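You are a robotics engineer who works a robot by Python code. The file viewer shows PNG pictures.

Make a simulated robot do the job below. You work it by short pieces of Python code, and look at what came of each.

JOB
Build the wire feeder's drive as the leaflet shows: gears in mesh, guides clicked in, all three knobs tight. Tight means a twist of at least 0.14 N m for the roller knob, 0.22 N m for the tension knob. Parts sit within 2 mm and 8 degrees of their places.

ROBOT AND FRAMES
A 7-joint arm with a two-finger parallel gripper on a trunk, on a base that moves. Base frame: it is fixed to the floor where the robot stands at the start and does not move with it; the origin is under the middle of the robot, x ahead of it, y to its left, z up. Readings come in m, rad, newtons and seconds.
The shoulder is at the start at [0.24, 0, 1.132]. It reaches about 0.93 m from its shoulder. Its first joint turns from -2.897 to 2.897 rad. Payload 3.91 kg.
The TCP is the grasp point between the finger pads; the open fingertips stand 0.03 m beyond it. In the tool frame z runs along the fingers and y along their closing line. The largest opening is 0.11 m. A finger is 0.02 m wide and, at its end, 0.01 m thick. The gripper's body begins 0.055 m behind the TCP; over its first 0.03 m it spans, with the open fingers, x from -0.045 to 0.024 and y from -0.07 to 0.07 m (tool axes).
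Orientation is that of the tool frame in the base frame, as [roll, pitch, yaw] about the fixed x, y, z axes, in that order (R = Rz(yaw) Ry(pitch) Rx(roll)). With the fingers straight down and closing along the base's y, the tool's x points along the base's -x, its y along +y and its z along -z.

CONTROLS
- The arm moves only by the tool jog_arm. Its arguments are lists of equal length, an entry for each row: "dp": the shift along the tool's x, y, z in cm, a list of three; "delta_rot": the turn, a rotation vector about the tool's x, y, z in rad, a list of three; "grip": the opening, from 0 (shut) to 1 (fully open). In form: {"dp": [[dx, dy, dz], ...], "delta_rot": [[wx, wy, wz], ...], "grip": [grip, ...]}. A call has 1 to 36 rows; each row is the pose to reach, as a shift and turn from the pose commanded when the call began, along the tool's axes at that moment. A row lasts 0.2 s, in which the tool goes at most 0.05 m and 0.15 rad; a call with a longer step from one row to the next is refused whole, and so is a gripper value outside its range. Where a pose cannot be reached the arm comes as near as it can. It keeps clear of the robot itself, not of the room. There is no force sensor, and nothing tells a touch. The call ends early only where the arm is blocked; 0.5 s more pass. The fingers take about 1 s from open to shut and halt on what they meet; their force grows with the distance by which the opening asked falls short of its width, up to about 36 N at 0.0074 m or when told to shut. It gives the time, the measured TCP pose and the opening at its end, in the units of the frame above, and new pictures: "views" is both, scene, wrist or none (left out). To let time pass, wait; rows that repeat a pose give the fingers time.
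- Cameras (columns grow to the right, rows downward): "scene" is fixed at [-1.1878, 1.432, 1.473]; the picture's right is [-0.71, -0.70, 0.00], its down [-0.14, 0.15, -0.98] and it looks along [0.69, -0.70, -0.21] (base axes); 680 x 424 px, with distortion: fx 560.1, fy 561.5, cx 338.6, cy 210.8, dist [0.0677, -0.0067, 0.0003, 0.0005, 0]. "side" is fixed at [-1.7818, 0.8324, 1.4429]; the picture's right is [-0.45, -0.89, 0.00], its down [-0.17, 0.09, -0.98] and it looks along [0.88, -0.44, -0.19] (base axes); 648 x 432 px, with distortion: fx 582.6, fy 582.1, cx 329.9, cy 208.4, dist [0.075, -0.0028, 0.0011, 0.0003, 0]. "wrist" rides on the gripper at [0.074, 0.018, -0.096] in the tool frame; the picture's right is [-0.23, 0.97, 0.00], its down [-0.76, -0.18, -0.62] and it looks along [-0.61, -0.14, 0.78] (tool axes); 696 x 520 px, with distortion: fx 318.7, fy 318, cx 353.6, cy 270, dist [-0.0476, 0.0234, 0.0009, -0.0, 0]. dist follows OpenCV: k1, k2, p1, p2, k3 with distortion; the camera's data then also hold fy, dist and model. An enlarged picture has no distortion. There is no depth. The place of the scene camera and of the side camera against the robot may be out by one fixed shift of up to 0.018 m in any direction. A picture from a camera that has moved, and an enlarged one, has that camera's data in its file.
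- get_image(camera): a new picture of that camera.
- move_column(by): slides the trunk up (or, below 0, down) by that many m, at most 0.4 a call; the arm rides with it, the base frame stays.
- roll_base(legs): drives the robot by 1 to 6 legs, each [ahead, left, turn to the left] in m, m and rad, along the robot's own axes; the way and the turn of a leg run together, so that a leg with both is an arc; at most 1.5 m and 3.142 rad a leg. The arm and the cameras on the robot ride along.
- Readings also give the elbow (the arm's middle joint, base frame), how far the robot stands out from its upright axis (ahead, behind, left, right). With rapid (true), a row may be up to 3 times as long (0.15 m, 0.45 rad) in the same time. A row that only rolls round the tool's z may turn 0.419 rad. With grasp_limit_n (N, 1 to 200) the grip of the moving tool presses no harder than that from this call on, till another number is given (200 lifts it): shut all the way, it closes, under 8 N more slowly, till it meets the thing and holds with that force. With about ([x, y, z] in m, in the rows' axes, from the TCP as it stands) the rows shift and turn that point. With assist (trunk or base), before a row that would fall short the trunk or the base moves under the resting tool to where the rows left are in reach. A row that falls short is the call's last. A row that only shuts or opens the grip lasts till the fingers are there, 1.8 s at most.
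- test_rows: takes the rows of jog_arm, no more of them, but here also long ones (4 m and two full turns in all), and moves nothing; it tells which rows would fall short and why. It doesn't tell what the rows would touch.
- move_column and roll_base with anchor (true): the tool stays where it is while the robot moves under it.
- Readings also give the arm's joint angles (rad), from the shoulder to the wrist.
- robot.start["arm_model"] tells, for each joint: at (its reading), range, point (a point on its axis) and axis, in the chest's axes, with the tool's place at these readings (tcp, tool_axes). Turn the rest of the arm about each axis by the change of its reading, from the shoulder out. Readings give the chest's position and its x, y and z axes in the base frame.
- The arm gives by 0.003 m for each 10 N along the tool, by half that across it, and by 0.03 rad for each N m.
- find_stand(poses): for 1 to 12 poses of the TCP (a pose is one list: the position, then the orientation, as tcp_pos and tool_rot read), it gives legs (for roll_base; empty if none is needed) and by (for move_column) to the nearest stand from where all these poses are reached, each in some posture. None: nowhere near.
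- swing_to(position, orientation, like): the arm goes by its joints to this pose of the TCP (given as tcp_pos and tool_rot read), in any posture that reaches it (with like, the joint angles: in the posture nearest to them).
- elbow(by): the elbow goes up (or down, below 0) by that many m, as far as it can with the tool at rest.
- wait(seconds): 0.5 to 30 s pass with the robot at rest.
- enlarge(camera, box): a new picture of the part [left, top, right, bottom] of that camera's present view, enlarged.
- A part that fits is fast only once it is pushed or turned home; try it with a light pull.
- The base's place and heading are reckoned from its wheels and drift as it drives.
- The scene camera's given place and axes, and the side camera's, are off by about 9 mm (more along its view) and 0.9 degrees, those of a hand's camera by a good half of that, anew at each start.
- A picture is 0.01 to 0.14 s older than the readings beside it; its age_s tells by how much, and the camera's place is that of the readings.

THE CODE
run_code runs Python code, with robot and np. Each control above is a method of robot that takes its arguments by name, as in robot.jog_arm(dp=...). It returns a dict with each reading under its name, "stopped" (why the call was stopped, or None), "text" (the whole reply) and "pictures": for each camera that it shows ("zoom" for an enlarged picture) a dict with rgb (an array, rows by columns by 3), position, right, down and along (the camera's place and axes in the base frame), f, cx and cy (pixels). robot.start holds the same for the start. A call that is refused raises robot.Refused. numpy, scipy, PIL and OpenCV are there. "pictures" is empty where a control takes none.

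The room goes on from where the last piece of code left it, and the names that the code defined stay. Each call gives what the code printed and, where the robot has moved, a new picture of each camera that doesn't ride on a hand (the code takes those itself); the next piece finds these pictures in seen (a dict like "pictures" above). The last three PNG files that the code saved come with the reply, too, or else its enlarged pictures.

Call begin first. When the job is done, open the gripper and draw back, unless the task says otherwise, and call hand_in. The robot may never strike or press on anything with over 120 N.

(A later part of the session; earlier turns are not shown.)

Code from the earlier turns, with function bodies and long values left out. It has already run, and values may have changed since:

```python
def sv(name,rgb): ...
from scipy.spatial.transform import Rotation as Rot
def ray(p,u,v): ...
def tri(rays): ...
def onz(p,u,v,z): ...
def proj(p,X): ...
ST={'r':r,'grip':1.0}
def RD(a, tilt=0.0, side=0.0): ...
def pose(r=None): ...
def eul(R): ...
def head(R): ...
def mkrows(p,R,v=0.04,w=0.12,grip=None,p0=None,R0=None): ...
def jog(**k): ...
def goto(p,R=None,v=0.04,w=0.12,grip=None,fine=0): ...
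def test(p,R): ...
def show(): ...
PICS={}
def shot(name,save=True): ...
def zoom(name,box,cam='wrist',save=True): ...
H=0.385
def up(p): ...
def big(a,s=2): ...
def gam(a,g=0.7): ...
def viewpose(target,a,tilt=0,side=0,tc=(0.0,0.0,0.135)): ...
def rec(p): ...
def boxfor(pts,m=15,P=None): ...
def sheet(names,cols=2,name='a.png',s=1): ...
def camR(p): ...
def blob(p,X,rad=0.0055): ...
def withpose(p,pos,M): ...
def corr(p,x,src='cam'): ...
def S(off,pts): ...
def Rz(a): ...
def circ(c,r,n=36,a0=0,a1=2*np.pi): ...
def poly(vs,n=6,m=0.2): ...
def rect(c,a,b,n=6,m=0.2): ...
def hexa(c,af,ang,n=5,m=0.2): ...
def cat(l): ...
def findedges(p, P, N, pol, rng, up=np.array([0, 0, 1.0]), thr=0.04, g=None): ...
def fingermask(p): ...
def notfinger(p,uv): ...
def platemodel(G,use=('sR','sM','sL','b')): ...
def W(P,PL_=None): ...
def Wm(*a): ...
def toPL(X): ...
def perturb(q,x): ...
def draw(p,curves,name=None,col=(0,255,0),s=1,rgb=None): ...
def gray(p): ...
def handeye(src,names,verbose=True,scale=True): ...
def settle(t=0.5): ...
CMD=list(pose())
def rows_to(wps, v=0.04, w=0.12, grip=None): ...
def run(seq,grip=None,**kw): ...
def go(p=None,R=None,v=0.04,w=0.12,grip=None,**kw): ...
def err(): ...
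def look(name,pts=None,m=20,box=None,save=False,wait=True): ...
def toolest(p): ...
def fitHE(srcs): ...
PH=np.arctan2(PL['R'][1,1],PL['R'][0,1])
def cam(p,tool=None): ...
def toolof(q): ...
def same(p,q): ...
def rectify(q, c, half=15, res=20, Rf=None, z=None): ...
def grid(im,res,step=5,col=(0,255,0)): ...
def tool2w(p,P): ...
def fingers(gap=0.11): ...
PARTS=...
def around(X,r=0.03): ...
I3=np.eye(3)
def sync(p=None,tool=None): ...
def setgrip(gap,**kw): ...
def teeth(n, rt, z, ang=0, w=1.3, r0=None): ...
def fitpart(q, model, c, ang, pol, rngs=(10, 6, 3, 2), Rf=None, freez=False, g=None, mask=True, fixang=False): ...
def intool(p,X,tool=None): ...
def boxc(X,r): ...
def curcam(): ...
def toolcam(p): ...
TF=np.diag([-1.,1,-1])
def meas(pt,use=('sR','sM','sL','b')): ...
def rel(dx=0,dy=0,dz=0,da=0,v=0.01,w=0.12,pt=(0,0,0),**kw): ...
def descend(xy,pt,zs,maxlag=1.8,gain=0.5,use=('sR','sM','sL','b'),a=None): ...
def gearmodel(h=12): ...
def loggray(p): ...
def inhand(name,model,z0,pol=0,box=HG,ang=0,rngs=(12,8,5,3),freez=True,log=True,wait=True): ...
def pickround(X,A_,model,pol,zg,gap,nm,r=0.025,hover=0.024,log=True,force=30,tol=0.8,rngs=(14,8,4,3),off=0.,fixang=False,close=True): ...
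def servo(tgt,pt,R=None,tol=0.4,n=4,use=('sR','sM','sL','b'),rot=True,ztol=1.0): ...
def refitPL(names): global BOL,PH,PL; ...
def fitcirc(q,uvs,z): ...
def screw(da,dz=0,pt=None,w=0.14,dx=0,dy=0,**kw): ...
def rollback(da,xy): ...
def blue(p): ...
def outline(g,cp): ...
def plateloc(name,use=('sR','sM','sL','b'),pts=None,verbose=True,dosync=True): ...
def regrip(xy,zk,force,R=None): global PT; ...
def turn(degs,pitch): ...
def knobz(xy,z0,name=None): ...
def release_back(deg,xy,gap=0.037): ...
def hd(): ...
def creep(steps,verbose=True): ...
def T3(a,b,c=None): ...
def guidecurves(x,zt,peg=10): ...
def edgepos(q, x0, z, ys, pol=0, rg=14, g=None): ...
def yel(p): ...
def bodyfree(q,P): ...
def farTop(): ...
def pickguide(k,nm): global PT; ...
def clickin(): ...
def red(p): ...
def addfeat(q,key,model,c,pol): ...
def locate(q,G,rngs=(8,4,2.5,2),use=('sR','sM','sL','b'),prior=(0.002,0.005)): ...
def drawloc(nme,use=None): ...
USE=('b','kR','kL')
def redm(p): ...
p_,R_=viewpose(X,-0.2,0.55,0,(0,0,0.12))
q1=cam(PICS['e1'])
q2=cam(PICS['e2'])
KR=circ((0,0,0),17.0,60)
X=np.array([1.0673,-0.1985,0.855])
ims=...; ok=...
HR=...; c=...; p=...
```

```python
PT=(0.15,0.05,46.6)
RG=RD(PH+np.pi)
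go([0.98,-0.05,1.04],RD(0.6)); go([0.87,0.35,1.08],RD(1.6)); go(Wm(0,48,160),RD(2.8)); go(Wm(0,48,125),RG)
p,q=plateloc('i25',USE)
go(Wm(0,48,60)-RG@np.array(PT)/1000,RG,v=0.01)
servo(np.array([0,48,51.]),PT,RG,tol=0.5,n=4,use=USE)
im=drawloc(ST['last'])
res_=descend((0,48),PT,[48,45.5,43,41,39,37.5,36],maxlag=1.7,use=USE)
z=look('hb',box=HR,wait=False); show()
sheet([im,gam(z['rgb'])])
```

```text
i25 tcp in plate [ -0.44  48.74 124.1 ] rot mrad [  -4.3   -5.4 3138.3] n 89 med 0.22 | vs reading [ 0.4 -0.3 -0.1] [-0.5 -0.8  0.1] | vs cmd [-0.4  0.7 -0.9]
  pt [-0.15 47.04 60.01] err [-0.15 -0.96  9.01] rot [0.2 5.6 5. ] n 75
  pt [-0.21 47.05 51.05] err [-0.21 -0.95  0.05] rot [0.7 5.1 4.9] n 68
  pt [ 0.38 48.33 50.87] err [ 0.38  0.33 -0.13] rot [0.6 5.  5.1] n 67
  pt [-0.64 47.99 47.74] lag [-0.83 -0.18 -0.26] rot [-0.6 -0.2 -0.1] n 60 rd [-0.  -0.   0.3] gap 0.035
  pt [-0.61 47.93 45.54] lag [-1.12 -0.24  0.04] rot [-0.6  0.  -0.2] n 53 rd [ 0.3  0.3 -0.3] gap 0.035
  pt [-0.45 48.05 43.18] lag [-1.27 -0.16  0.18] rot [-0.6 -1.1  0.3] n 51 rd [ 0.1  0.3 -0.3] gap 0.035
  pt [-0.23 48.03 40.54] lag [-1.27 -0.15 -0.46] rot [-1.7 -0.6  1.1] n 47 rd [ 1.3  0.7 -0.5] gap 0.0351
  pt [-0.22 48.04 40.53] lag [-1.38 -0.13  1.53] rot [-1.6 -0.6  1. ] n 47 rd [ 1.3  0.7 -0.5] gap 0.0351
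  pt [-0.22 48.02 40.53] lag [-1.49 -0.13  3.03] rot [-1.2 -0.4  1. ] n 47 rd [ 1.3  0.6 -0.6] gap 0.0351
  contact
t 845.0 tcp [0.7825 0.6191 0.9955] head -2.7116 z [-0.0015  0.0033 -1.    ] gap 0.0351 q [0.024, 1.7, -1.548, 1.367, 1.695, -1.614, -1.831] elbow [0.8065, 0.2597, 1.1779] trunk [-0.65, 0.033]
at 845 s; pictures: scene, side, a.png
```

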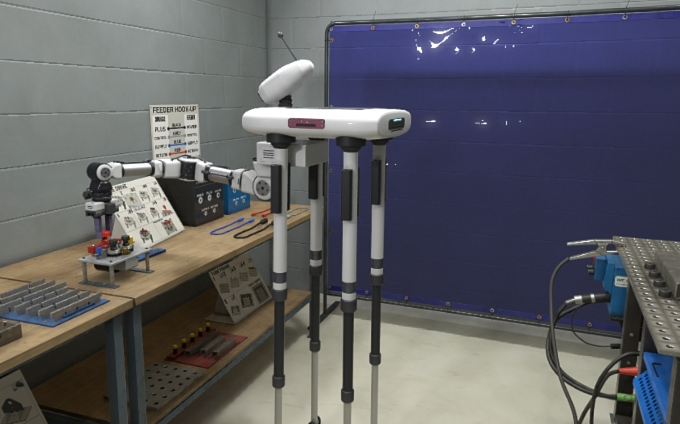

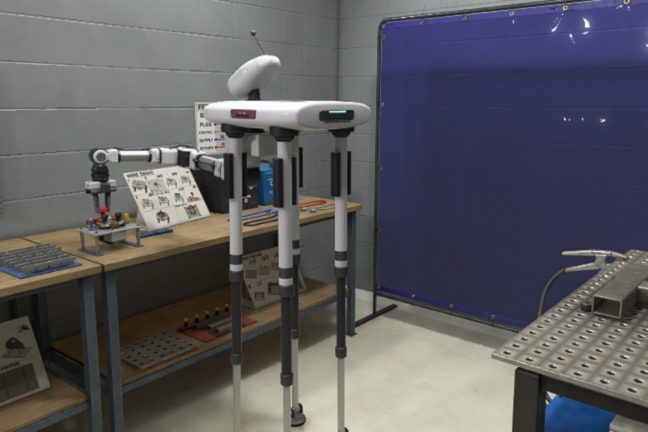

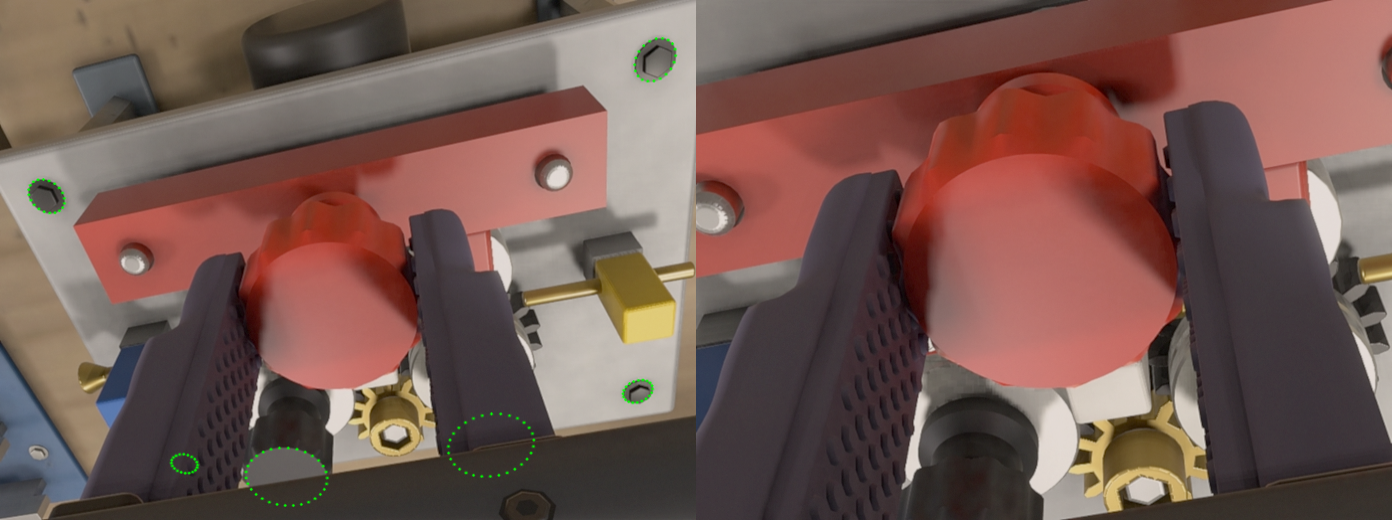

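```python
XY=(0,48); PT0=(0,0,46.6); KP=dict(r=17.,h=36.,rl=19.,dz=2.,box=HR)
rel(dx=-1.0,dz=0.6)
o=turn([90,90,60],1.25); zk,i1,j1=knobz(XY,39.7)
rel(dz=4.2); a,lag=meas(PT,USE); rel(dz=-2.0)
js=[j1]
if a[2]<40.3:
    for k in range(2):
        release_back(300,XY,0.046)
        regrip(XY,zk,20)
        o=turn([60,90,90,60],1.25); zk,i1,j1=knobz(XY,zk-1); js.append(j1)
        if o[-1][1]>14: break
sv('a.png',np.hstack(js)); show()
```

```text
pt [-0.05 48.23 40.33] lag [-0.32  0.08  2.54] rot [ 1.3  1.4 -5.5] n 73 rd [ 0.6  0.5 -0. ] gap 0.0351
  pt [ 0.18 48.14 39.89] lag [-0.08 -0.01  2.42] rot [-0.7  1.9 -3.7] n 80 rd [ 1.  -0.3 -0.4] gap 0.0351
  pt [ 0.2  48.03 39.82] lag [-0.06 -0.12  2.55] rot [0.4 1.8 0.7] n 79 rd [ 0.6 -0.5  0.3] gap 0.0351
  knob bottom z 39.89 [0.13 0.15] 55
  pt [ 0.2  48.03 39.82] lag [-0.07 -0.12 -1.64] rot [-0.3 -0.1  0.1] n 79 rd [ 0.7 -0.4  0.4] gap 0.0351
  pt [-0.02 48.32 39.89] err [-0.02  0.32  0.  ] rot [-7.2 -3.4 -2.3] n 65
  pt [-0.18 48.04 39.96] lag [-0.16 -0.29  0.07] rot [ 0.6  0.4 -0.2] n 83 rd [ 0.4 -0.4 -0.4] gap 0.0353
  PT [-0.17  0.06 46.67]
  pt [-0.14 48.16 39.53] lag [-0.14  0.16 -0.15] rot [-1.2  0.6 -0.4] n 47 rd [-0.   0.1  0.3] gap 0.0353
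  pt [ 0.12 48.25 39.42] lag [0.12 0.25 0.05] rot [-0.1  0.7  1.6] n 74 rd [ 0.2 -0.2  0.2] gap 0.0353
  pt [ 0.19 47.99 38.98] lag [ 0.19 -0.01 -0.07] rot [-0.8  0.2 -0.3] n 80 rd [0.  0.  0.3] gap 0.0353
  pt [ 0.06 47.96 38.8 ] lag [ 0.06 -0.04 -0.04] rot [0.4 0.7 3.1] n 79 rd [ 0.1 -0.2 -0.6] gap 0.0353
  knob bottom z 38.92 [0.01 0.11] 56
  pt [ 0.43 47.42 39.65] err [ 0.43 -0.58  0.73] rot [-6.  -0.  -2.3] n 67
  pt [-0.01 48.51 38.6 ] err [-0.01  0.51 -0.32] rot [2.3 2.2 6.8] n 68
  pt [-0.2  48.18 38.6 ] lag [-0.19 -0.34 -0.  ] rot [-0.2  0.6 -0.1] n 82 rd [0.4 0.2 0.2] gap 0.0351
  PT [-0.26 -0.05 46.28]
  pt [-0.08 48.02 38.47] lag [-0.08  0.02 -0.24] rot [ 0.2 -1.1 -5.8] n 43 rd [ 0.3  0.1 -0.3] gap 0.0351
  pt [ 0.03 48.17 38.26] lag [ 0.03  0.17 -0.14] rot [-0.3  0.3 -6.3] n 76 rd [-0.1 -0.2 -0.1] gap 0.0351
  pt [ 0.14 48.03 37.96] lag [ 0.14  0.03 -0.12] rot [-1.5  0.8 -4.7] n 81 rd [0.5 0.3 0.4] gap 0.0351
  pt [ 0.07 48.01 37.81] lag [ 0.07  0.01 -0.07] rot [ 0.5  0.8 -5.5] n 82 rd [0.5 0.1 0.5] gap 0.0351
  knob bottom z 37.89 [0.01 0.11] 53
t 894.9 tcp [0.7822 0.6192 0.9936] head -0.6216 z [-0.0013  0.0016 -1.    ] gap 0.0351 q [0.016, 1.817, -1.689, 1.363, 1.84, -1.506, 2.337] elbow [0.7999, 0.2583, 1.2088] trunk [-0.643, 0.039]
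at 895 s; pictures: scene, side, a.png
```

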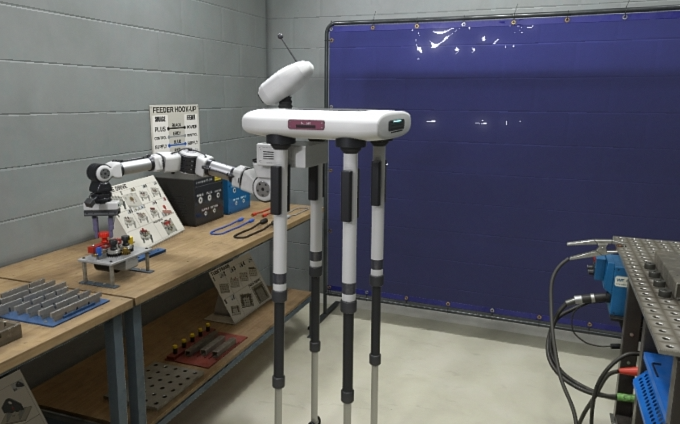

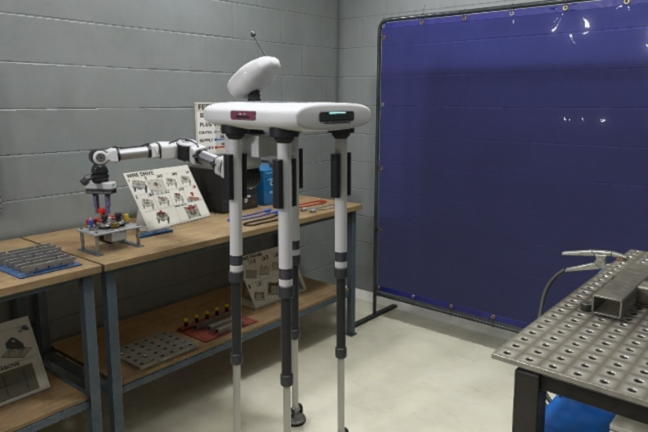

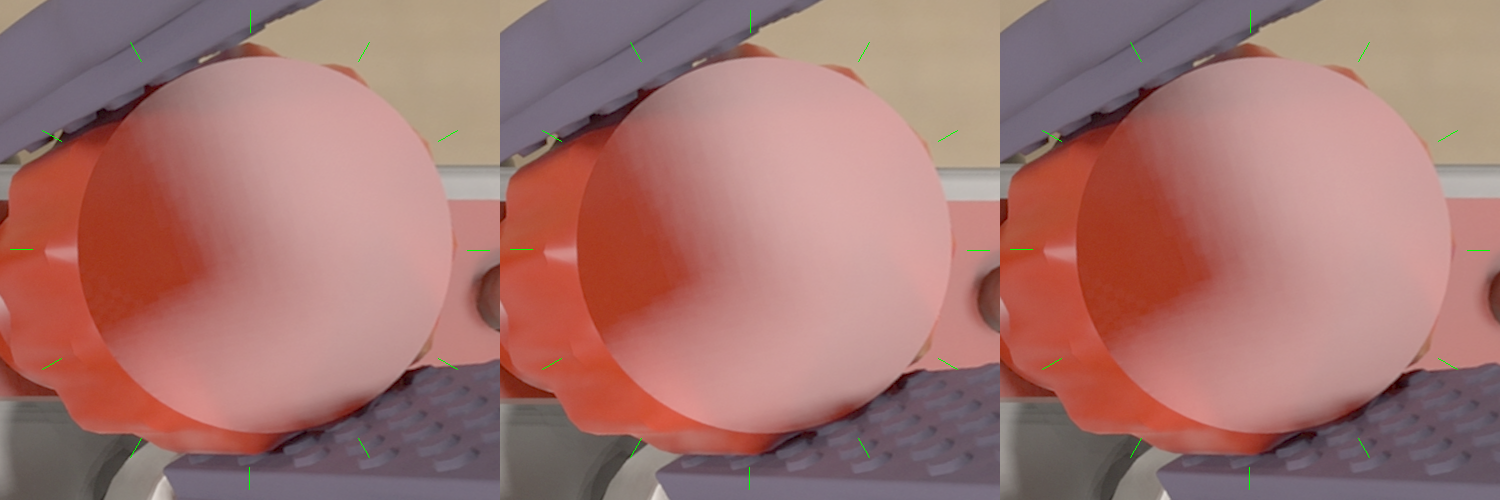

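```python
def turn(degs,pitch,lim=9):
    out=[]
    for d in degs:
        r=screw(-np.radians(d),-pitch*d/360); a,lag=meas(PT,USE); t,Q=PICS[ST['last']]['tool']
        al=(Rot.from_matrix(Q@CMD[1].T).as_rotvec()[2]*1000); out.append((a[2],al))
        if r['stopped'] or al>lim: print('  resistance'); break
    return out
release_back(300,XY,0.046)
regrip(XY,zk,20)
o=turn([60,60,30,30,30,30,30,30],1.25); zk,i1,j1=knobz(XY,zk-1); print(hd())
sv('a.png',j1)
```

```text
pt [ 0.55 47.83 37.9 ] err [ 0.55 -0.17  0.01] rot [ 4.   0.2 -6.2] n 67
  pt [ 0.59 47.81 37.78] lag [ 0.05 -0.02 -0.12] rot [ 0.1  0.6 -0.6] n 83 rd [ 0.4  0.4 -0. ] gap 0.035
  PT [ 0.61 -0.13 46.49]
  pt [-0.03 48.12 37.56] lag [-0.03  0.12 -0.12] rot [-1.9  1.1 -2.9] n 45 rd [0.9 0.4 0.7] gap 0.035
  pt [-0.13 47.92 36.96] lag [-0.13 -0.08 -0.52] rot [-0.2  0.7  0.5] n 52 rd [1.1 0.5 0.5] gap 0.035
  pt [ 0.08 48.25 37.34] lag [ 0.08  0.25 -0.03] rot [ 0.2  0.2 -0.7] n 67 rd [-0.1 -0.4  0.5] gap 0.035
  pt [ 0.16 48.16 37.1 ] lag [ 0.16  0.16 -0.16] rot [-0.5 -0.2  4.9] n 86 rd [ 0.  -0.8  0.9] gap 0.035
  pt [ 0.13 48.11 36.95] lag [ 0.13  0.11 -0.21] rot [-0.6 -0.3  0.9] n 91 rd [-0.2 -0.5  0.6] gap 0.035
  pt [ 0.15 48.01 36.91] lag [ 0.15  0.01 -0.14] rot [-1.9 -0.6 -1.3] n 80 rd [-0.4 -0.   0.3] gap 0.035
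  pt [ 0.12 47.92 36.76] lag [ 0.12 -0.08 -0.2 ] rot [-2.1 -0.3  4.9] n 83 rd [-0.4  0.2  0.6] gap 0.035
  pt [ 0.04 47.95 36.79] lag [ 0.04 -0.05 -0.06] rot [-0.2 -0.1  1. ] n 80 rd [-0.2 -0.1 -0.1] gap 0.035
  knob bottom z 36.84 [0.   0.08] 55
-59.80489055612284
at 918 s; pictures: scene, side, a.png
```

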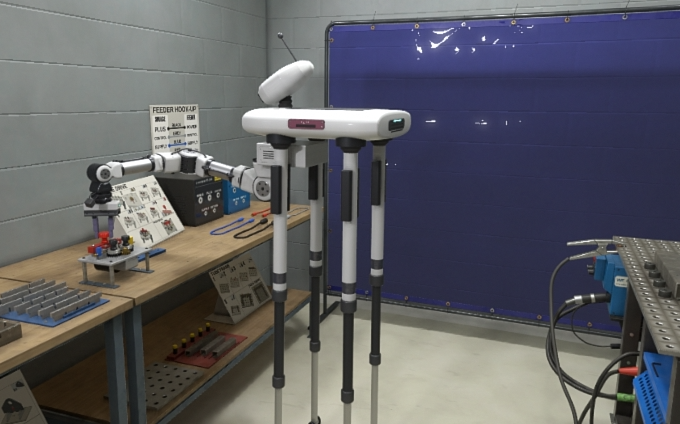

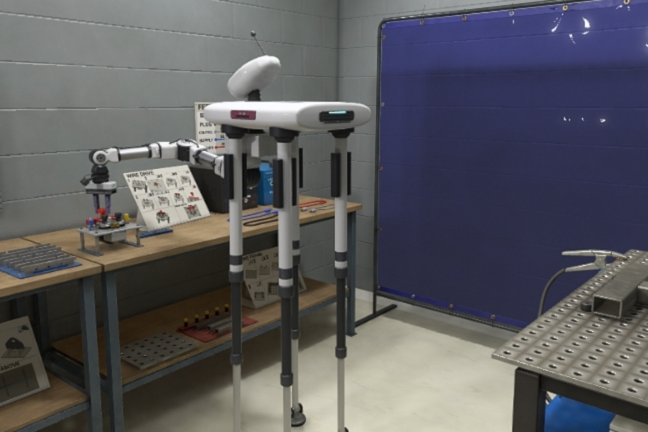

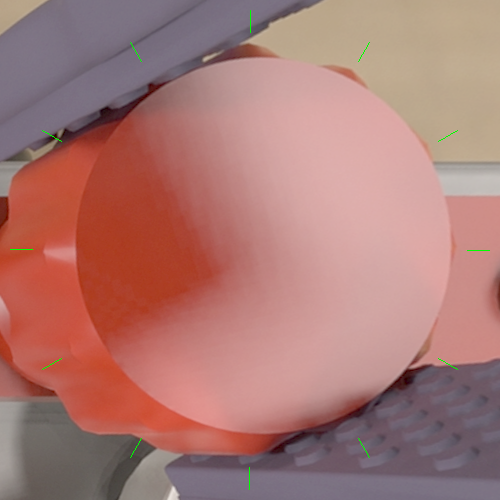

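```python
release_back(300,XY,0.046)
regrip(XY,zk,20)
o=turn([60,60,30,30,30,30,15,15,15,15],1.25); zk,i1,j1=knobz(XY,zk-1); print(hd())
sv('a.png',j1)
```

```text
pt [ 0.27 49.13 36.49] err [ 0.27  1.13 -0.34] rot [-1.   2.   5.8] n 67
  pt [ 0.26 49.16 36.52] err [ 0.26  1.16 -0.31] rot [-0.9  2.   5.4] n 68
  pt [-0.32 47.86 36.48] err [-0.32 -0.14 -0.36] rot [-1.2  2.2  5.6] n 64
  pt [-0.15 48.11 36.43] lag [ 0.17  0.25 -0.05] rot [ 0.1  0.1 -0.7] n 81 rd [-0.9  0.9  0.2] gap 0.0348
  PT [-0.18 -0.02 46.19]
  pt [-0.15 48.11 36.45] lag [-0.15  0.11 -0.17] rot [-1.  -1.7 -3.6] n 40 rd [0.7 0.6 0.6] gap 0.0348
  pt [-0.13 47.84 35.85] lag [-0.13 -0.16 -0.57] rot [-0.2 -0.7 -6.8] n 53 rd [0.6 0.2 1.4] gap 0.0348
  pt [ 0.11 48.21 36.29] lag [ 0.11  0.21 -0.02] rot [-0.4 -0.3 -5.2] n 74 rd [ 0.7 -0.3  0.5] gap 0.0348
  pt [ 0.16 48.13 36.06] lag [ 0.16  0.13 -0.16] rot [-0.9  0.6 -4.4] n 87 rd [0.5 0.2 0.5] gap 0.0348
  pt [ 0.14 48.1  35.93] lag [ 0.14  0.1  -0.18] rot [-0.7  0.3 -7.7] n 94 rd [0.1 0.  0.4] gap 0.0348
  pt [ 0.15 47.98 35.89] lag [ 0.15 -0.02 -0.12] rot [-1.4  0.4 -3.9] n 79 rd [-0.4  0.1 -0.4] gap 0.0348
  pt [ 0.15 47.97 35.75] lag [ 0.15 -0.03 -0.21] rot [-1.   1.5 -6.4] n 92 rd [-0.3  0.   0.3] gap 0.0348
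  pt [ 0.15 47.94 35.77] lag [ 0.15 -0.06 -0.13] rot [-0.6  0.3 -8.3] n 85 rd [-0.3  0.6 -0.1] gap 0.0348
  pt [ 0.11 47.89 35.76] lag [ 0.11 -0.11 -0.09] rot [-0.2  0.1 -3.5] n 91 rd [-0.5  0.1 -0.2] gap 0.0348
  pt [ 0.09 47.93 35.79] lag [ 0.09 -0.07 -0.  ] rot [ 0.5  0.6 -2.1] n 80 rd [ 0.1  0.2 -0.1] gap 0.0348
  knob bottom z 35.85 [0.02 0.1 ] 53
-59.70093973978317
at 944 s; pictures: scene, side, a.png
```

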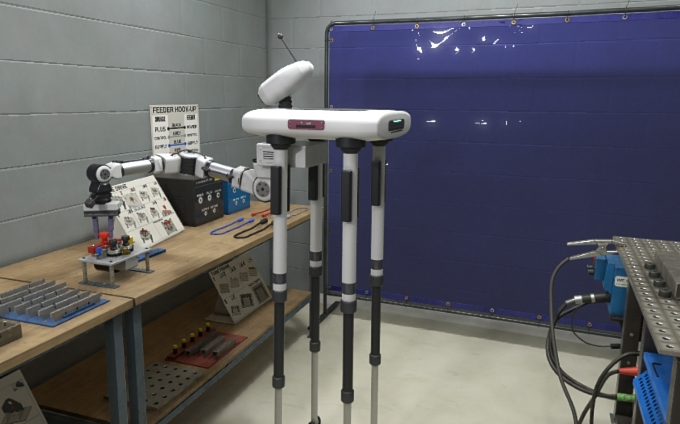

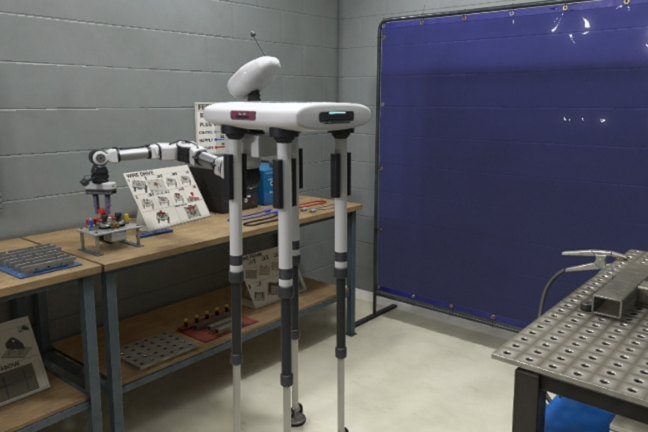

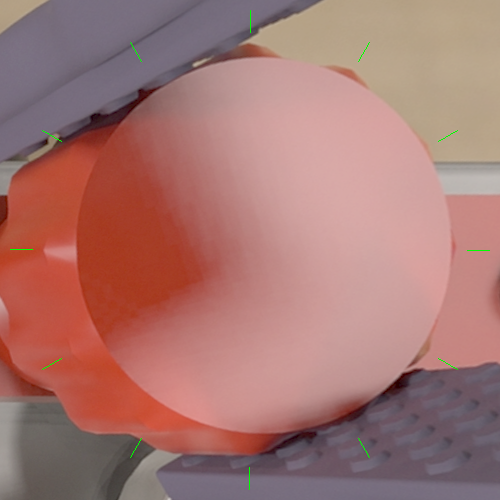

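```python
release_back(124,XY,0.046)
ST['fresh']=None; servo(np.array([0,48,35.8]),PT0,RD(head(CMD[1])),tol=0.6,n=3,use=USE,ztol=1.5); PT=PT0
h0=hd(); o=creep([(h0-60.3)/4]*4); base=np.median([x[1] for x in o]); print('base',base)
setgrip(0,grasp_limit_n=22); a,lag=meas(PT0,USE)
t,Q=PICS[ST['last']]['tool']; PT=tuple(Q.T@(Wm(0,48,35.8)-t)*1000); print(PT)
js=[]
for i in range(10):
    o=creep([3,3])
    if min(x[1] for x in o)-base>9: break
zk,i1,j1=knobz(XY,35.7); sv('a.png',j1)
```

```text
pt [-1.22 47.13 35.13] err [-1.22 -0.87 -0.67] rot [-0.4 -1.8 -3. ] n 88
  pt [-0.31 47.49 36.2 ] err [-0.31 -0.51  0.4 ] rot [ 0.2 -1.8 -3.7] n 91
  step 0.9763534927441846 head 63.476 lag 4.3 mrad gap 0.0461 q7 0.208
  step 0.9763534927441846 head 62.462 lag 3.7 mrad gap 0.0461 q7 0.225
  step 0.9763534927441846 head 61.478 lag 3.5 mrad gap 0.0461 q7 0.243
  step 0.9763534927441846 head 60.473 lag 3.0 mrad gap 0.0461 q7 0.260
base 3.5869455994399546
  pt [ 0.06 48.2  36.13] lag [ 0.37  0.71 -0.07] rot [0.6 0.6 2.3] n 86 rd [ 0.7 -0.3 -0. ] gap 0.0349
(np.float64(0.04904697543112431), np.float64(0.20297051938838373), np.float64(46.926593518257754))
  step 3 head 57.598 lag 5.2 mrad gap 0.0349 q7 0.311
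  step 3 head 54.793 lag 8.6 mrad gap 0.0349 q7 0.360
  step 3 head 51.755 lag 7.9 mrad gap 0.0349 q7 0.412
  step 3 head 48.804 lag 8.8 mrad gap 0.0349 q7 0.464
  step 3 head 45.747 lag 7.8 mrad gap 0.0349 q7 0.515
  step 3 head 43.033 lag 12.8 mrad gap 0.0349 q7 0.562
  step 3 head 39.959 lag 11.5 mrad gap 0.0349 q7 0.616
  step 3 head 36.999 lag 12.2 mrad gap 0.0349 q7 0.668
  step 3 head 33.521 lag 3.9 mrad gap 0.0349 q7 0.730
  step 3 head 30.847 lag 9.6 mrad gap 0.0349 q7 0.775
  step 3 head 27.866 lag 9.9 mrad gap 0.0349 q7 0.822
  step 3 head 24.726 lag 7.4 mrad gap 0.0349 q7 0.878
  step 3 head 22.018 lag 12.5 mrad gap 0.0349 q7 0.925
  step 3 head 18.718 lag 7.3 mrad gap 0.0349 q7 0.983
  step 3 head 15.923 lag 10.9 mrad gap 0.0349 q7 1.031
  step 3 head 12.605 lag 5.3 mrad gap 0.0348 q7 1.091
  step 3 head 9.956 lag 11.4 mrad gap 0.0348 q7 1.136
  step 3 head 6.795 lag 8.6 mrad gap 0.0351 q7 1.190
  step 3 head 3.809 lag 8.9 mrad gap 0.0352 q7 1.244
  step 3 head 1.049 lag 13.1 mrad gap 0.0352 q7 1.292
  knob bottom z 35.66 [-0.01  0.02] 39
at 975 s; pictures: scene, side, a.png
```

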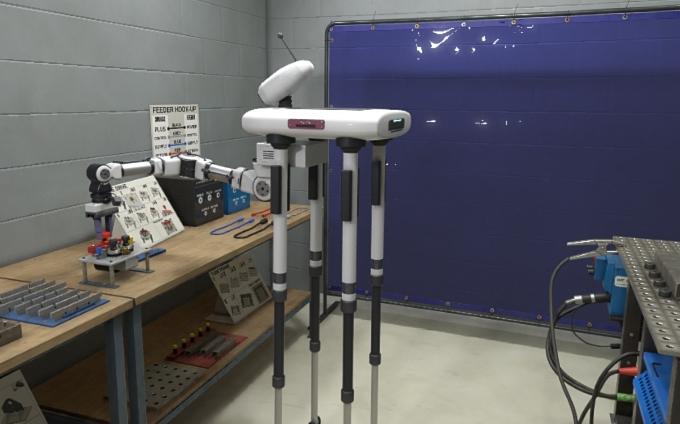

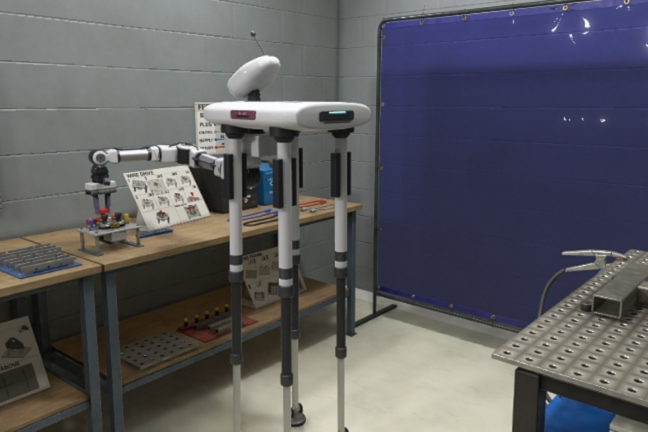

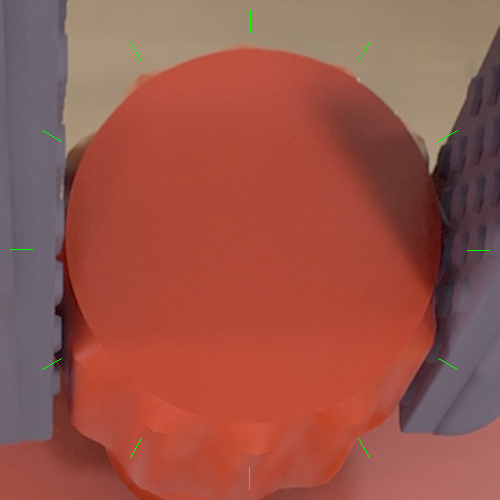

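```python
setgrip(0,grasp_limit_n=28); js=[j1]
for k in range(3):
    stop=False
    for i in range(4):
        o=creep([1.5])
        if o[0][1]-base>17: stop=True; break
    zk,i1,j1=knobz(XY,35.7); js.append(j1)
    if stop: break
sv('a.png',np.hstack(js[-3:]))
```

```text
step 1.5 head -0.698 lag 8.8 mrad gap 0.0350 q7 1.323
  step 1.5 head -1.829 lag 15.2 mrad gap 0.0350 q7 1.342
  step 1.5 head -3.501 lag 12.2 mrad gap 0.0350 q7 1.372
  step 1.5 head -5.111 lag 10.3 mrad gap 0.0350 q7 1.400
  knob bottom z 35.63 [0.   0.01] 40
  step 1.5 head -6.763 lag 7.6 mrad gap 0.0350 q7 1.429
  step 1.5 head -7.879 lag 14.3 mrad gap 0.0350 q7 1.449
  step 1.5 head -9.467 lag 12.8 mrad gap 0.0350 q7 1.475
  step 1.5 head -11.014 lag 12.0 mrad gap 0.0350 q7 1.503
  knob bottom z 35.64 [0.01 0.01] 40
  step 1.5 head -12.581 lag 10.8 mrad gap 0.0350 q7 1.529
  step 1.5 head -14.211 lag 8.5 mrad gap 0.0350 q7 1.555
  step 1.5 head -15.695 lag 8.8 mrad gap 0.0350 q7 1.581
  step 1.5 head -17.114 lag 10.2 mrad gap 0.0350 q7 1.606
  knob bottom z 35.63 [0.01 0.  ] 37
at 987 s; pictures: scene, side, a.png
```

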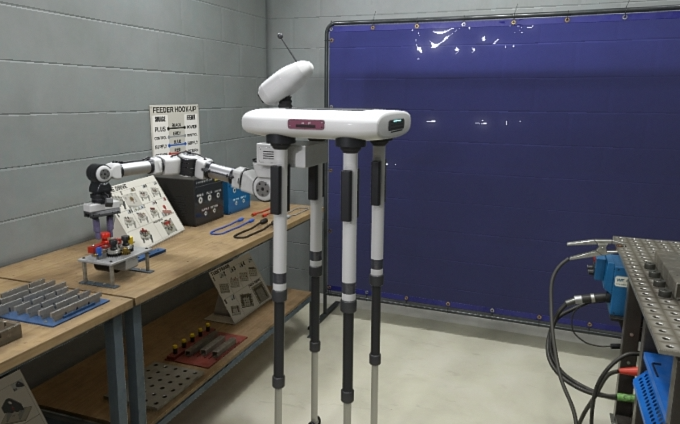

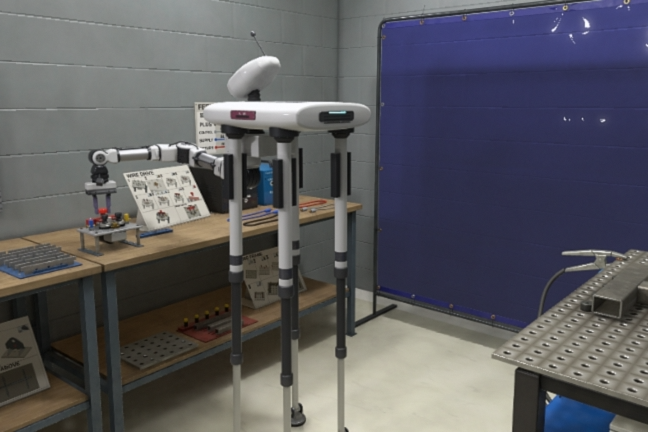

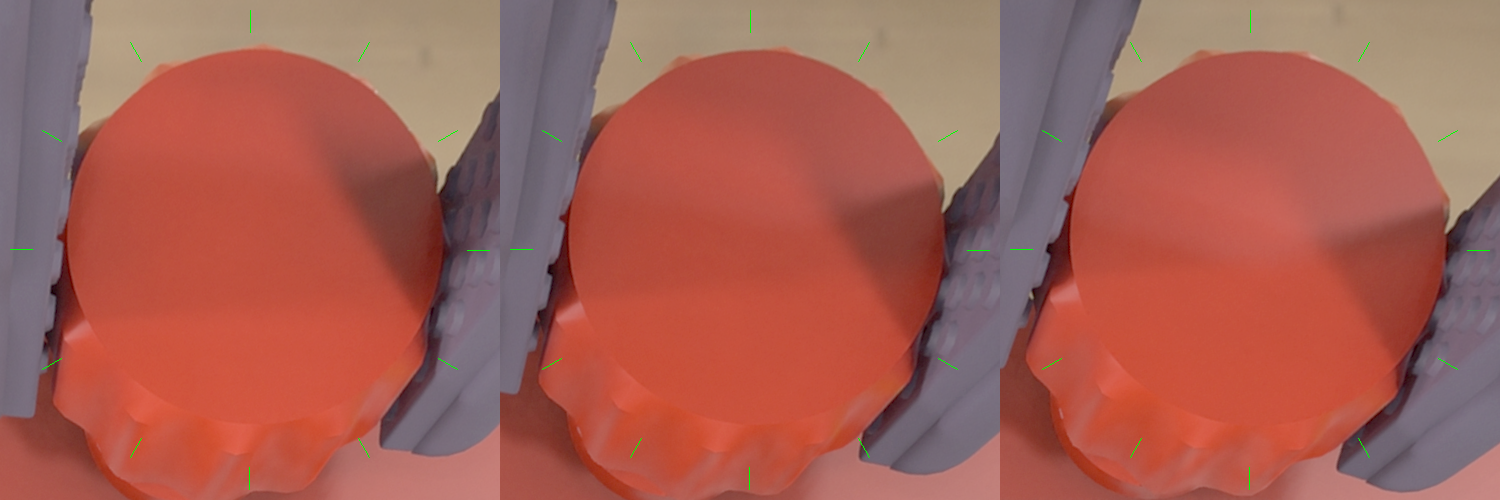

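```python
js=[]; LG=[]
for k in range(3):
    stop=False
    for i in range(6):
        o=creep([2.5]); LG+=o
        if o[0][1]-base>17: stop=True; break
    zk,i1,j1=knobz(XY,35.6); js.append(j1)
    if stop: break
sv('a.png',np.hstack(js[-3:]))
```

```text
step 2.5 head -19.449 lag 13.1 mrad gap 0.0350 q7 1.646
  step 2.5 head -21.966 lag 12.8 mrad gap 0.0350 q7 1.689
  step 2.5 head -24.459 lag 12.9 mrad gap 0.0350 q7 1.733
  step 2.5 head -26.847 lag 14.9 mrad gap 0.0350 q7 1.778
  step 2.5 head -29.221 lag 17.1 mrad gap 0.0352 q7 1.820
  step 2.5 head -31.655 lag 18.2 mrad gap 0.0352 q7 1.864
  knob bottom z 35.71 [0.01 0.01] 43
  step 2.5 head -34.084 lag 19.5 mrad gap 0.0352 q7 1.906
  step 2.5 head -36.768 lag 16.3 mrad gap 0.0352 q7 1.948
  step 2.5 head -39.087 lag 19.4 mrad gap 0.0352 q7 1.990
  step 2.5 head -41.672 lag 17.9 mrad gap 0.0352 q7 2.035
  step 2.5 head -44.088 lag 19.4 mrad gap 0.0352 q7 2.077
  step 2.5 head -46.671 lag 18.0 mrad gap 0.0352 q7 2.122
  knob bottom z 35.65 [0.   0.09] 42
  step 2.5 head -49.132 lag 18.6 mrad gap 0.0352 q7 2.164
  step 2.5 head -51.879 lag 14.3 mrad gap 0.0352 q7 2.211
  step 2.5 head -53.990 lag 21.1 mrad gap 0.0352 q7 2.248
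  knob bottom z 35.66 [0.   0.13] 49
at 1003 s; pictures: scene, side, a.png
```

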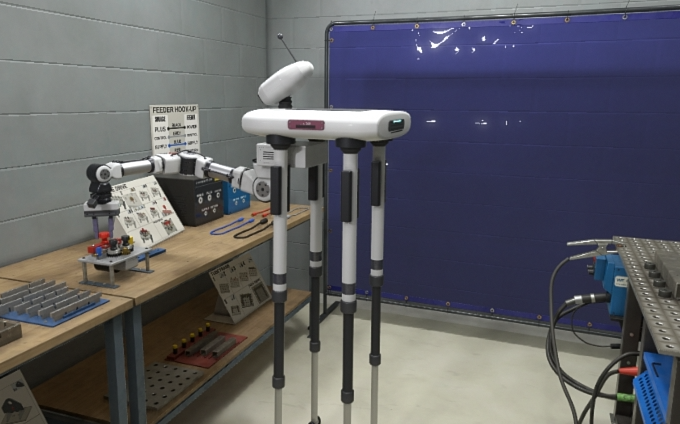

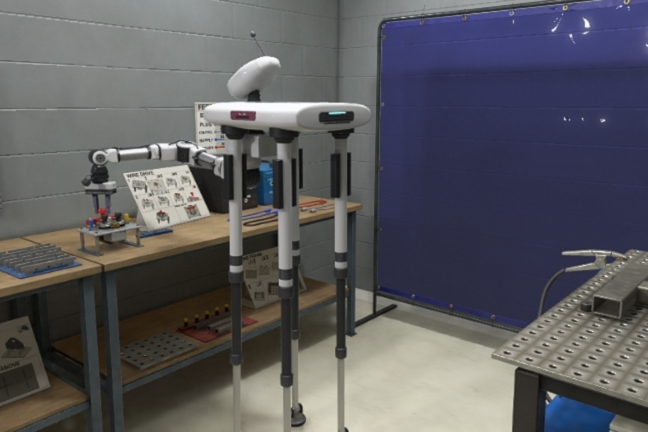

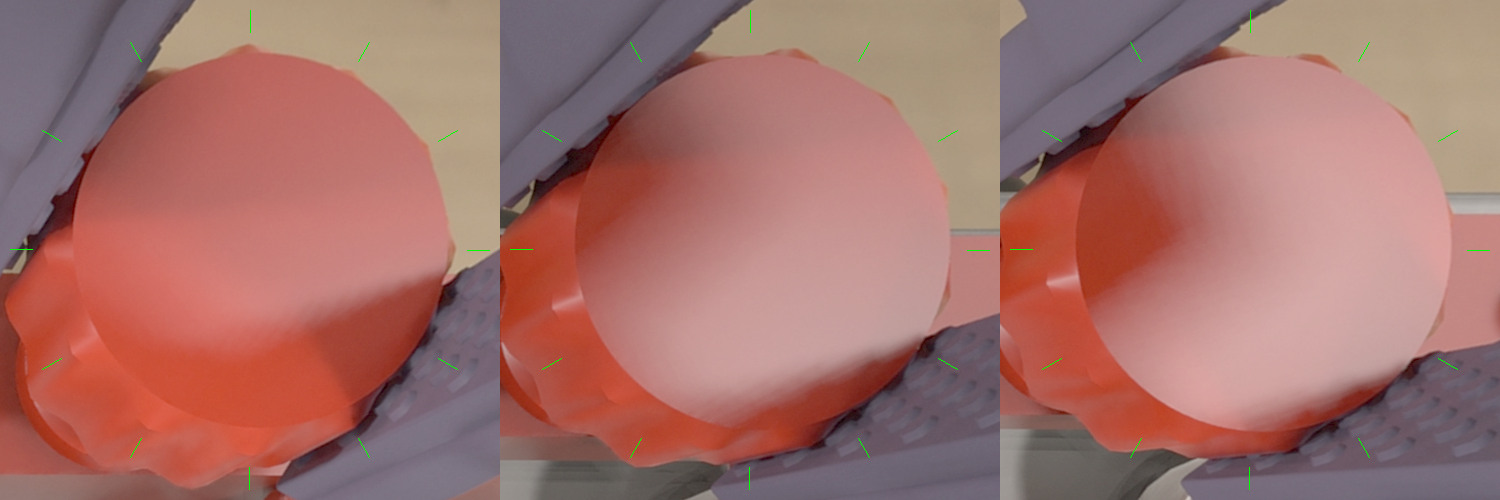

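```python
setgrip(0.047); o=creep([1,1,1]); zk,i1,j2=knobz(XY,35.6)
sv('a.png',np.hstack([js[-1],j2]))
```

```text
step 1 head -55.904 lag 5.2 mrad gap 0.0471 q7 2.279
  step 1 head -56.931 lag 4.7 mrad gap 0.0471 q7 2.297
  step 1 head -57.924 lag 4.8 mrad gap 0.0471 q7 2.314
  knob bottom z 35.67 [0.01 0.12] 56
at 1007 s; pictures: scene, side, a.png
```

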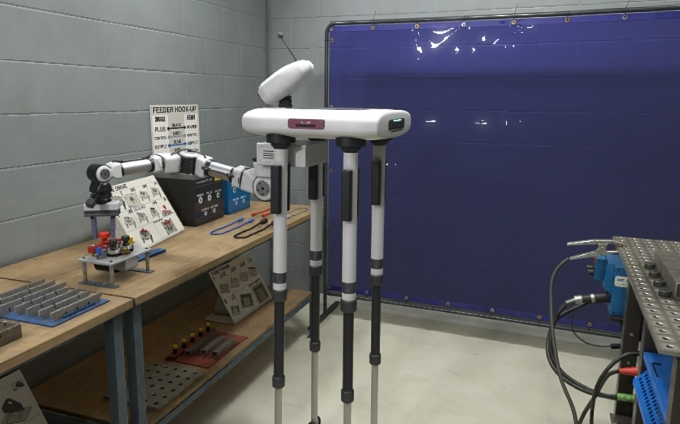

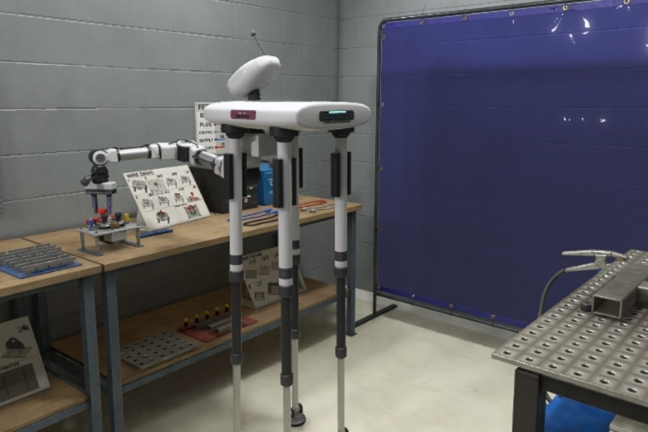

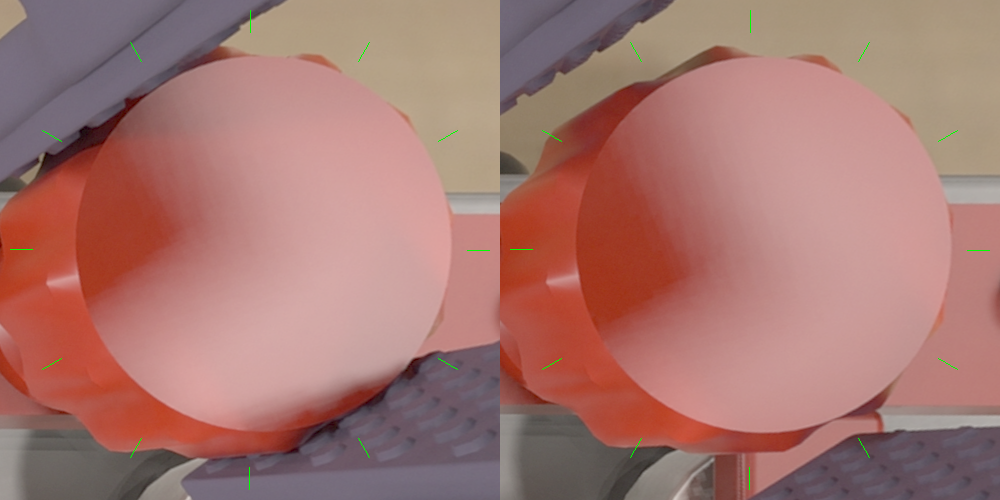

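```python
r=rel(dz=45,v=0.02)
show()
import inspect
```

```text
t 1008.3 tcp [0.7813 0.6201 1.0356] head -0.5896 z [ 0.0035 -0.0055 -1.    ] gap 0.0471 q [0.01, 1.84, -1.616, 1.33, 1.84, -1.597, 2.299] elbow [0.7956, 0.2597, 1.2254] trunk [-0.643, 0.039]
at 1008 s; pictures: scene, side
```

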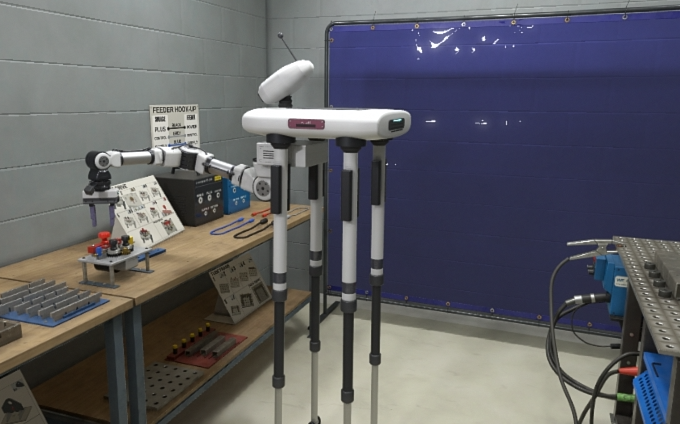

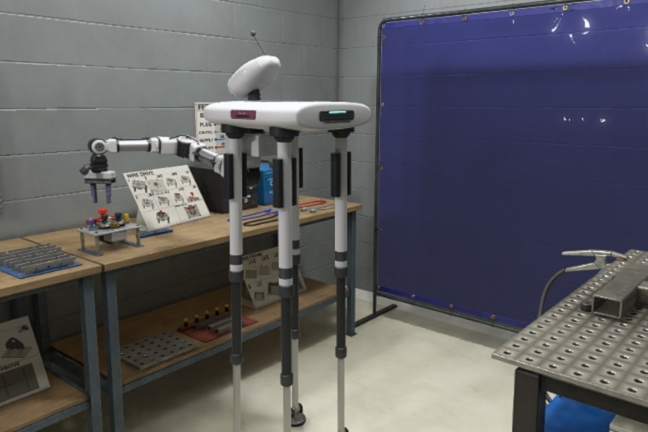

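```python
go(Wm(0,0,160),RD(PH))
settle()
show()
try:
    print(plateloc('fin',USE))
    drawloc('fin')
except Exception as e:
    import traceback; traceback.print_exc()
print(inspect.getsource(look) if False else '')
```

```text
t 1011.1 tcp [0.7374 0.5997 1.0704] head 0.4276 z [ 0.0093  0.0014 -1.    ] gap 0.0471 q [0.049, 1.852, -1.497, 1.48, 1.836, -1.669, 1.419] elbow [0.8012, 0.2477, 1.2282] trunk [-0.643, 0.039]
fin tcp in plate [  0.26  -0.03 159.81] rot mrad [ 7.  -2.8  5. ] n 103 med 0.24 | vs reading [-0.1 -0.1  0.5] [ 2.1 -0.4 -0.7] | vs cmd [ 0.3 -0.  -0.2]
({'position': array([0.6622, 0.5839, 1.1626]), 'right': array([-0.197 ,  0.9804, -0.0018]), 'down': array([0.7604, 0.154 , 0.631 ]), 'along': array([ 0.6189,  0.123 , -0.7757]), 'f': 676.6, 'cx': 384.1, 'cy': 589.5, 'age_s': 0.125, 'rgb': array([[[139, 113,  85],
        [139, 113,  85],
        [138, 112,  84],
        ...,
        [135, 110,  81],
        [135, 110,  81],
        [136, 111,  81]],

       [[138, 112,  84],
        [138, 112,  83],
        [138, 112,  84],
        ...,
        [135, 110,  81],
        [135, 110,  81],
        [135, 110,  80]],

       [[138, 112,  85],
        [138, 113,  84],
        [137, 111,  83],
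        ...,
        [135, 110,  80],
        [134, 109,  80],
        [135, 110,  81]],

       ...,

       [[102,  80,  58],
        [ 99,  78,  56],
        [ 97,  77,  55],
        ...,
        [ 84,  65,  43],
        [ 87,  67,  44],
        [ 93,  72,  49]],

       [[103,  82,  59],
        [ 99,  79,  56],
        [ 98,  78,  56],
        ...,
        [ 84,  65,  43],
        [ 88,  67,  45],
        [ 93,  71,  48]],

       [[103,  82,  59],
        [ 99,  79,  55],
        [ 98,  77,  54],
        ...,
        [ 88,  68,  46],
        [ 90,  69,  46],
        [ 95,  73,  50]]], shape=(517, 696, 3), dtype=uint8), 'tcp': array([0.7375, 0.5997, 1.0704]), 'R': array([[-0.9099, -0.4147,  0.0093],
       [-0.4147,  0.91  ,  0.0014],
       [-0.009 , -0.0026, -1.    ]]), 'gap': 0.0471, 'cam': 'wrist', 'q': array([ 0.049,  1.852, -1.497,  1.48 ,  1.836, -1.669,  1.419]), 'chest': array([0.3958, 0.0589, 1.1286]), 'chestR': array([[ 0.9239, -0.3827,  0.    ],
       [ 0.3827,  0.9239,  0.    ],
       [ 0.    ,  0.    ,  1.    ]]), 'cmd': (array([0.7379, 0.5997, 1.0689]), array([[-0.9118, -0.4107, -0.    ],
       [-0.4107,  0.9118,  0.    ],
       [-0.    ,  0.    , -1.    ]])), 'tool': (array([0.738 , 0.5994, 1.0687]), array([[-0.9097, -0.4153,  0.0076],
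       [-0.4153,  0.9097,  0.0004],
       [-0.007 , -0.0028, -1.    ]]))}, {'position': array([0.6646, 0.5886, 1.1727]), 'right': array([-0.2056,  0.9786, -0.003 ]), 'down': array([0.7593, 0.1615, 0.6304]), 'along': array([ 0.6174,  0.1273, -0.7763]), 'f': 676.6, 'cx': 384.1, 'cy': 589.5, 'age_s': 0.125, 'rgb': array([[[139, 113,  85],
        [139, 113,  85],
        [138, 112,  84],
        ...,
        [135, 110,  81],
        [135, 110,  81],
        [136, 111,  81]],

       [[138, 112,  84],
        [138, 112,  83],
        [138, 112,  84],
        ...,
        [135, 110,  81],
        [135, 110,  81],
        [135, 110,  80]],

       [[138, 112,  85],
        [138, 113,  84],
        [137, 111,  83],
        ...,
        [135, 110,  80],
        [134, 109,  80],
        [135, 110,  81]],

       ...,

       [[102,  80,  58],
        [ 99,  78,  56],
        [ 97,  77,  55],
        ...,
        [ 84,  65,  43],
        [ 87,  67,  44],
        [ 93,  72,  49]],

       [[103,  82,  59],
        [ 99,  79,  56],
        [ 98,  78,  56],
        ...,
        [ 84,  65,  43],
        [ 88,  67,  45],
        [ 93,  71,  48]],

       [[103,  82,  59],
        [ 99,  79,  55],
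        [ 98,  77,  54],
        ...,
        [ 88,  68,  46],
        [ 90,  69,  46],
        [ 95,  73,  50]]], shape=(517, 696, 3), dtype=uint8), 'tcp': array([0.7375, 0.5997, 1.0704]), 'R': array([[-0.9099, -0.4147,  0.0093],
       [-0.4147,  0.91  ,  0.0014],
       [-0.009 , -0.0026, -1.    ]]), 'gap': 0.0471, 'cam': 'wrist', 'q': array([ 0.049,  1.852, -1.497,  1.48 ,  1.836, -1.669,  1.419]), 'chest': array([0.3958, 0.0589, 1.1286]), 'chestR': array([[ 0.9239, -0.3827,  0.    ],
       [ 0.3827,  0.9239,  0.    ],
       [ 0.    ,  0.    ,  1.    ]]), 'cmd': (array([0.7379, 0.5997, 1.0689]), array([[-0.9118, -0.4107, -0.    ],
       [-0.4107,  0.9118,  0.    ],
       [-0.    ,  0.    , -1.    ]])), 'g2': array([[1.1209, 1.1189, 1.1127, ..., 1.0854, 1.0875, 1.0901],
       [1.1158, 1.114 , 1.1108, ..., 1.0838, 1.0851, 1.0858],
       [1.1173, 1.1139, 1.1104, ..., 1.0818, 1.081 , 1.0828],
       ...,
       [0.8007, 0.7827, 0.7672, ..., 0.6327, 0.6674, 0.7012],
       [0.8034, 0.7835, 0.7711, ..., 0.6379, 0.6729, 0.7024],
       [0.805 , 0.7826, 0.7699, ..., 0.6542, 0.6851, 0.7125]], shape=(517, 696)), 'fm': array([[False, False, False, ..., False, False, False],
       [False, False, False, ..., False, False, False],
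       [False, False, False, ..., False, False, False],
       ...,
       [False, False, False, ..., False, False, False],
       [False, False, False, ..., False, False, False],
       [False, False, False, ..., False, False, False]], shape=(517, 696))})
at 1012 s; pictures: scene, side, 1985_zoom.png
```

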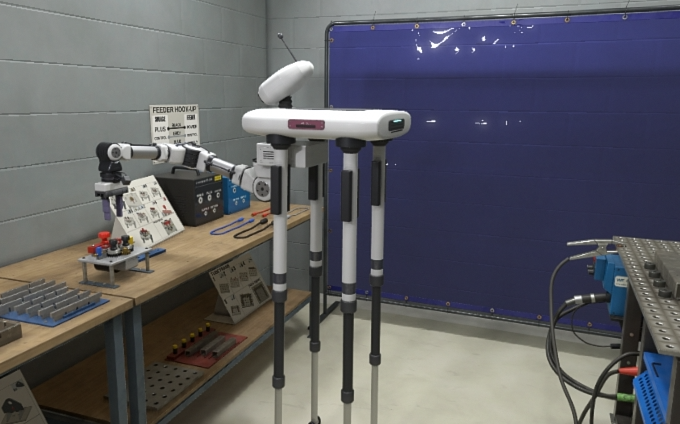

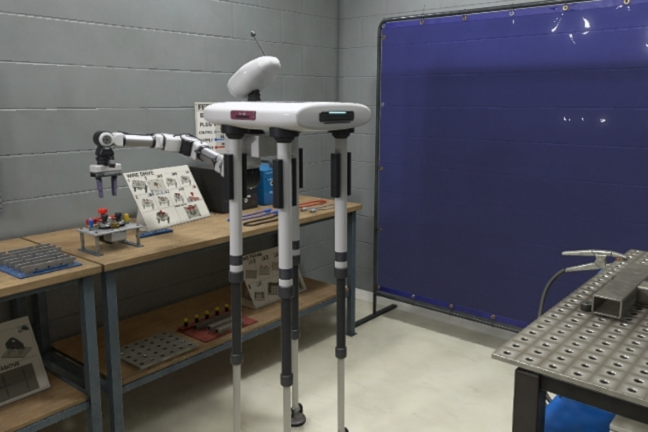

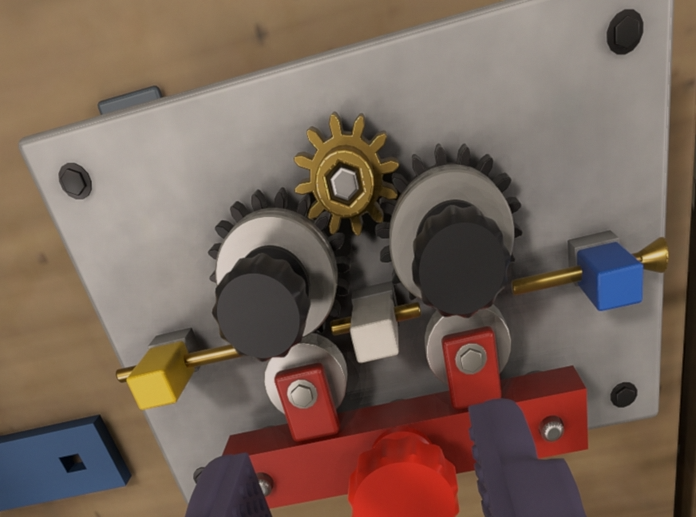

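```python
import glob,os
fs=sorted(glob.glob('*.png'),key=os.path.getmtime)
print(os.getcwd(),len(fs)); print(fs[:60])
a=robot.enlarge(camera='side',box=[115,160,215,240])
b=robot.enlarge(camera='side',box=[70,195,150,255])
c=robot.enlarge(camera='scene',box=[70,220,160,290])
```

```text
/workdir/runs/start0 14
['w.png', 'w0.png', 'w1.png', 'c.png', 's1.png', 's2.png', 's3.png', 'c1.png', 's4.png', 'c2.png', 'c2z.png', 'c2y.png', 'b.png', 'a.png']
at 1012 s; pictures: 1987_zoom.png, 1988_zoom.png, 1989_zoom.png
```

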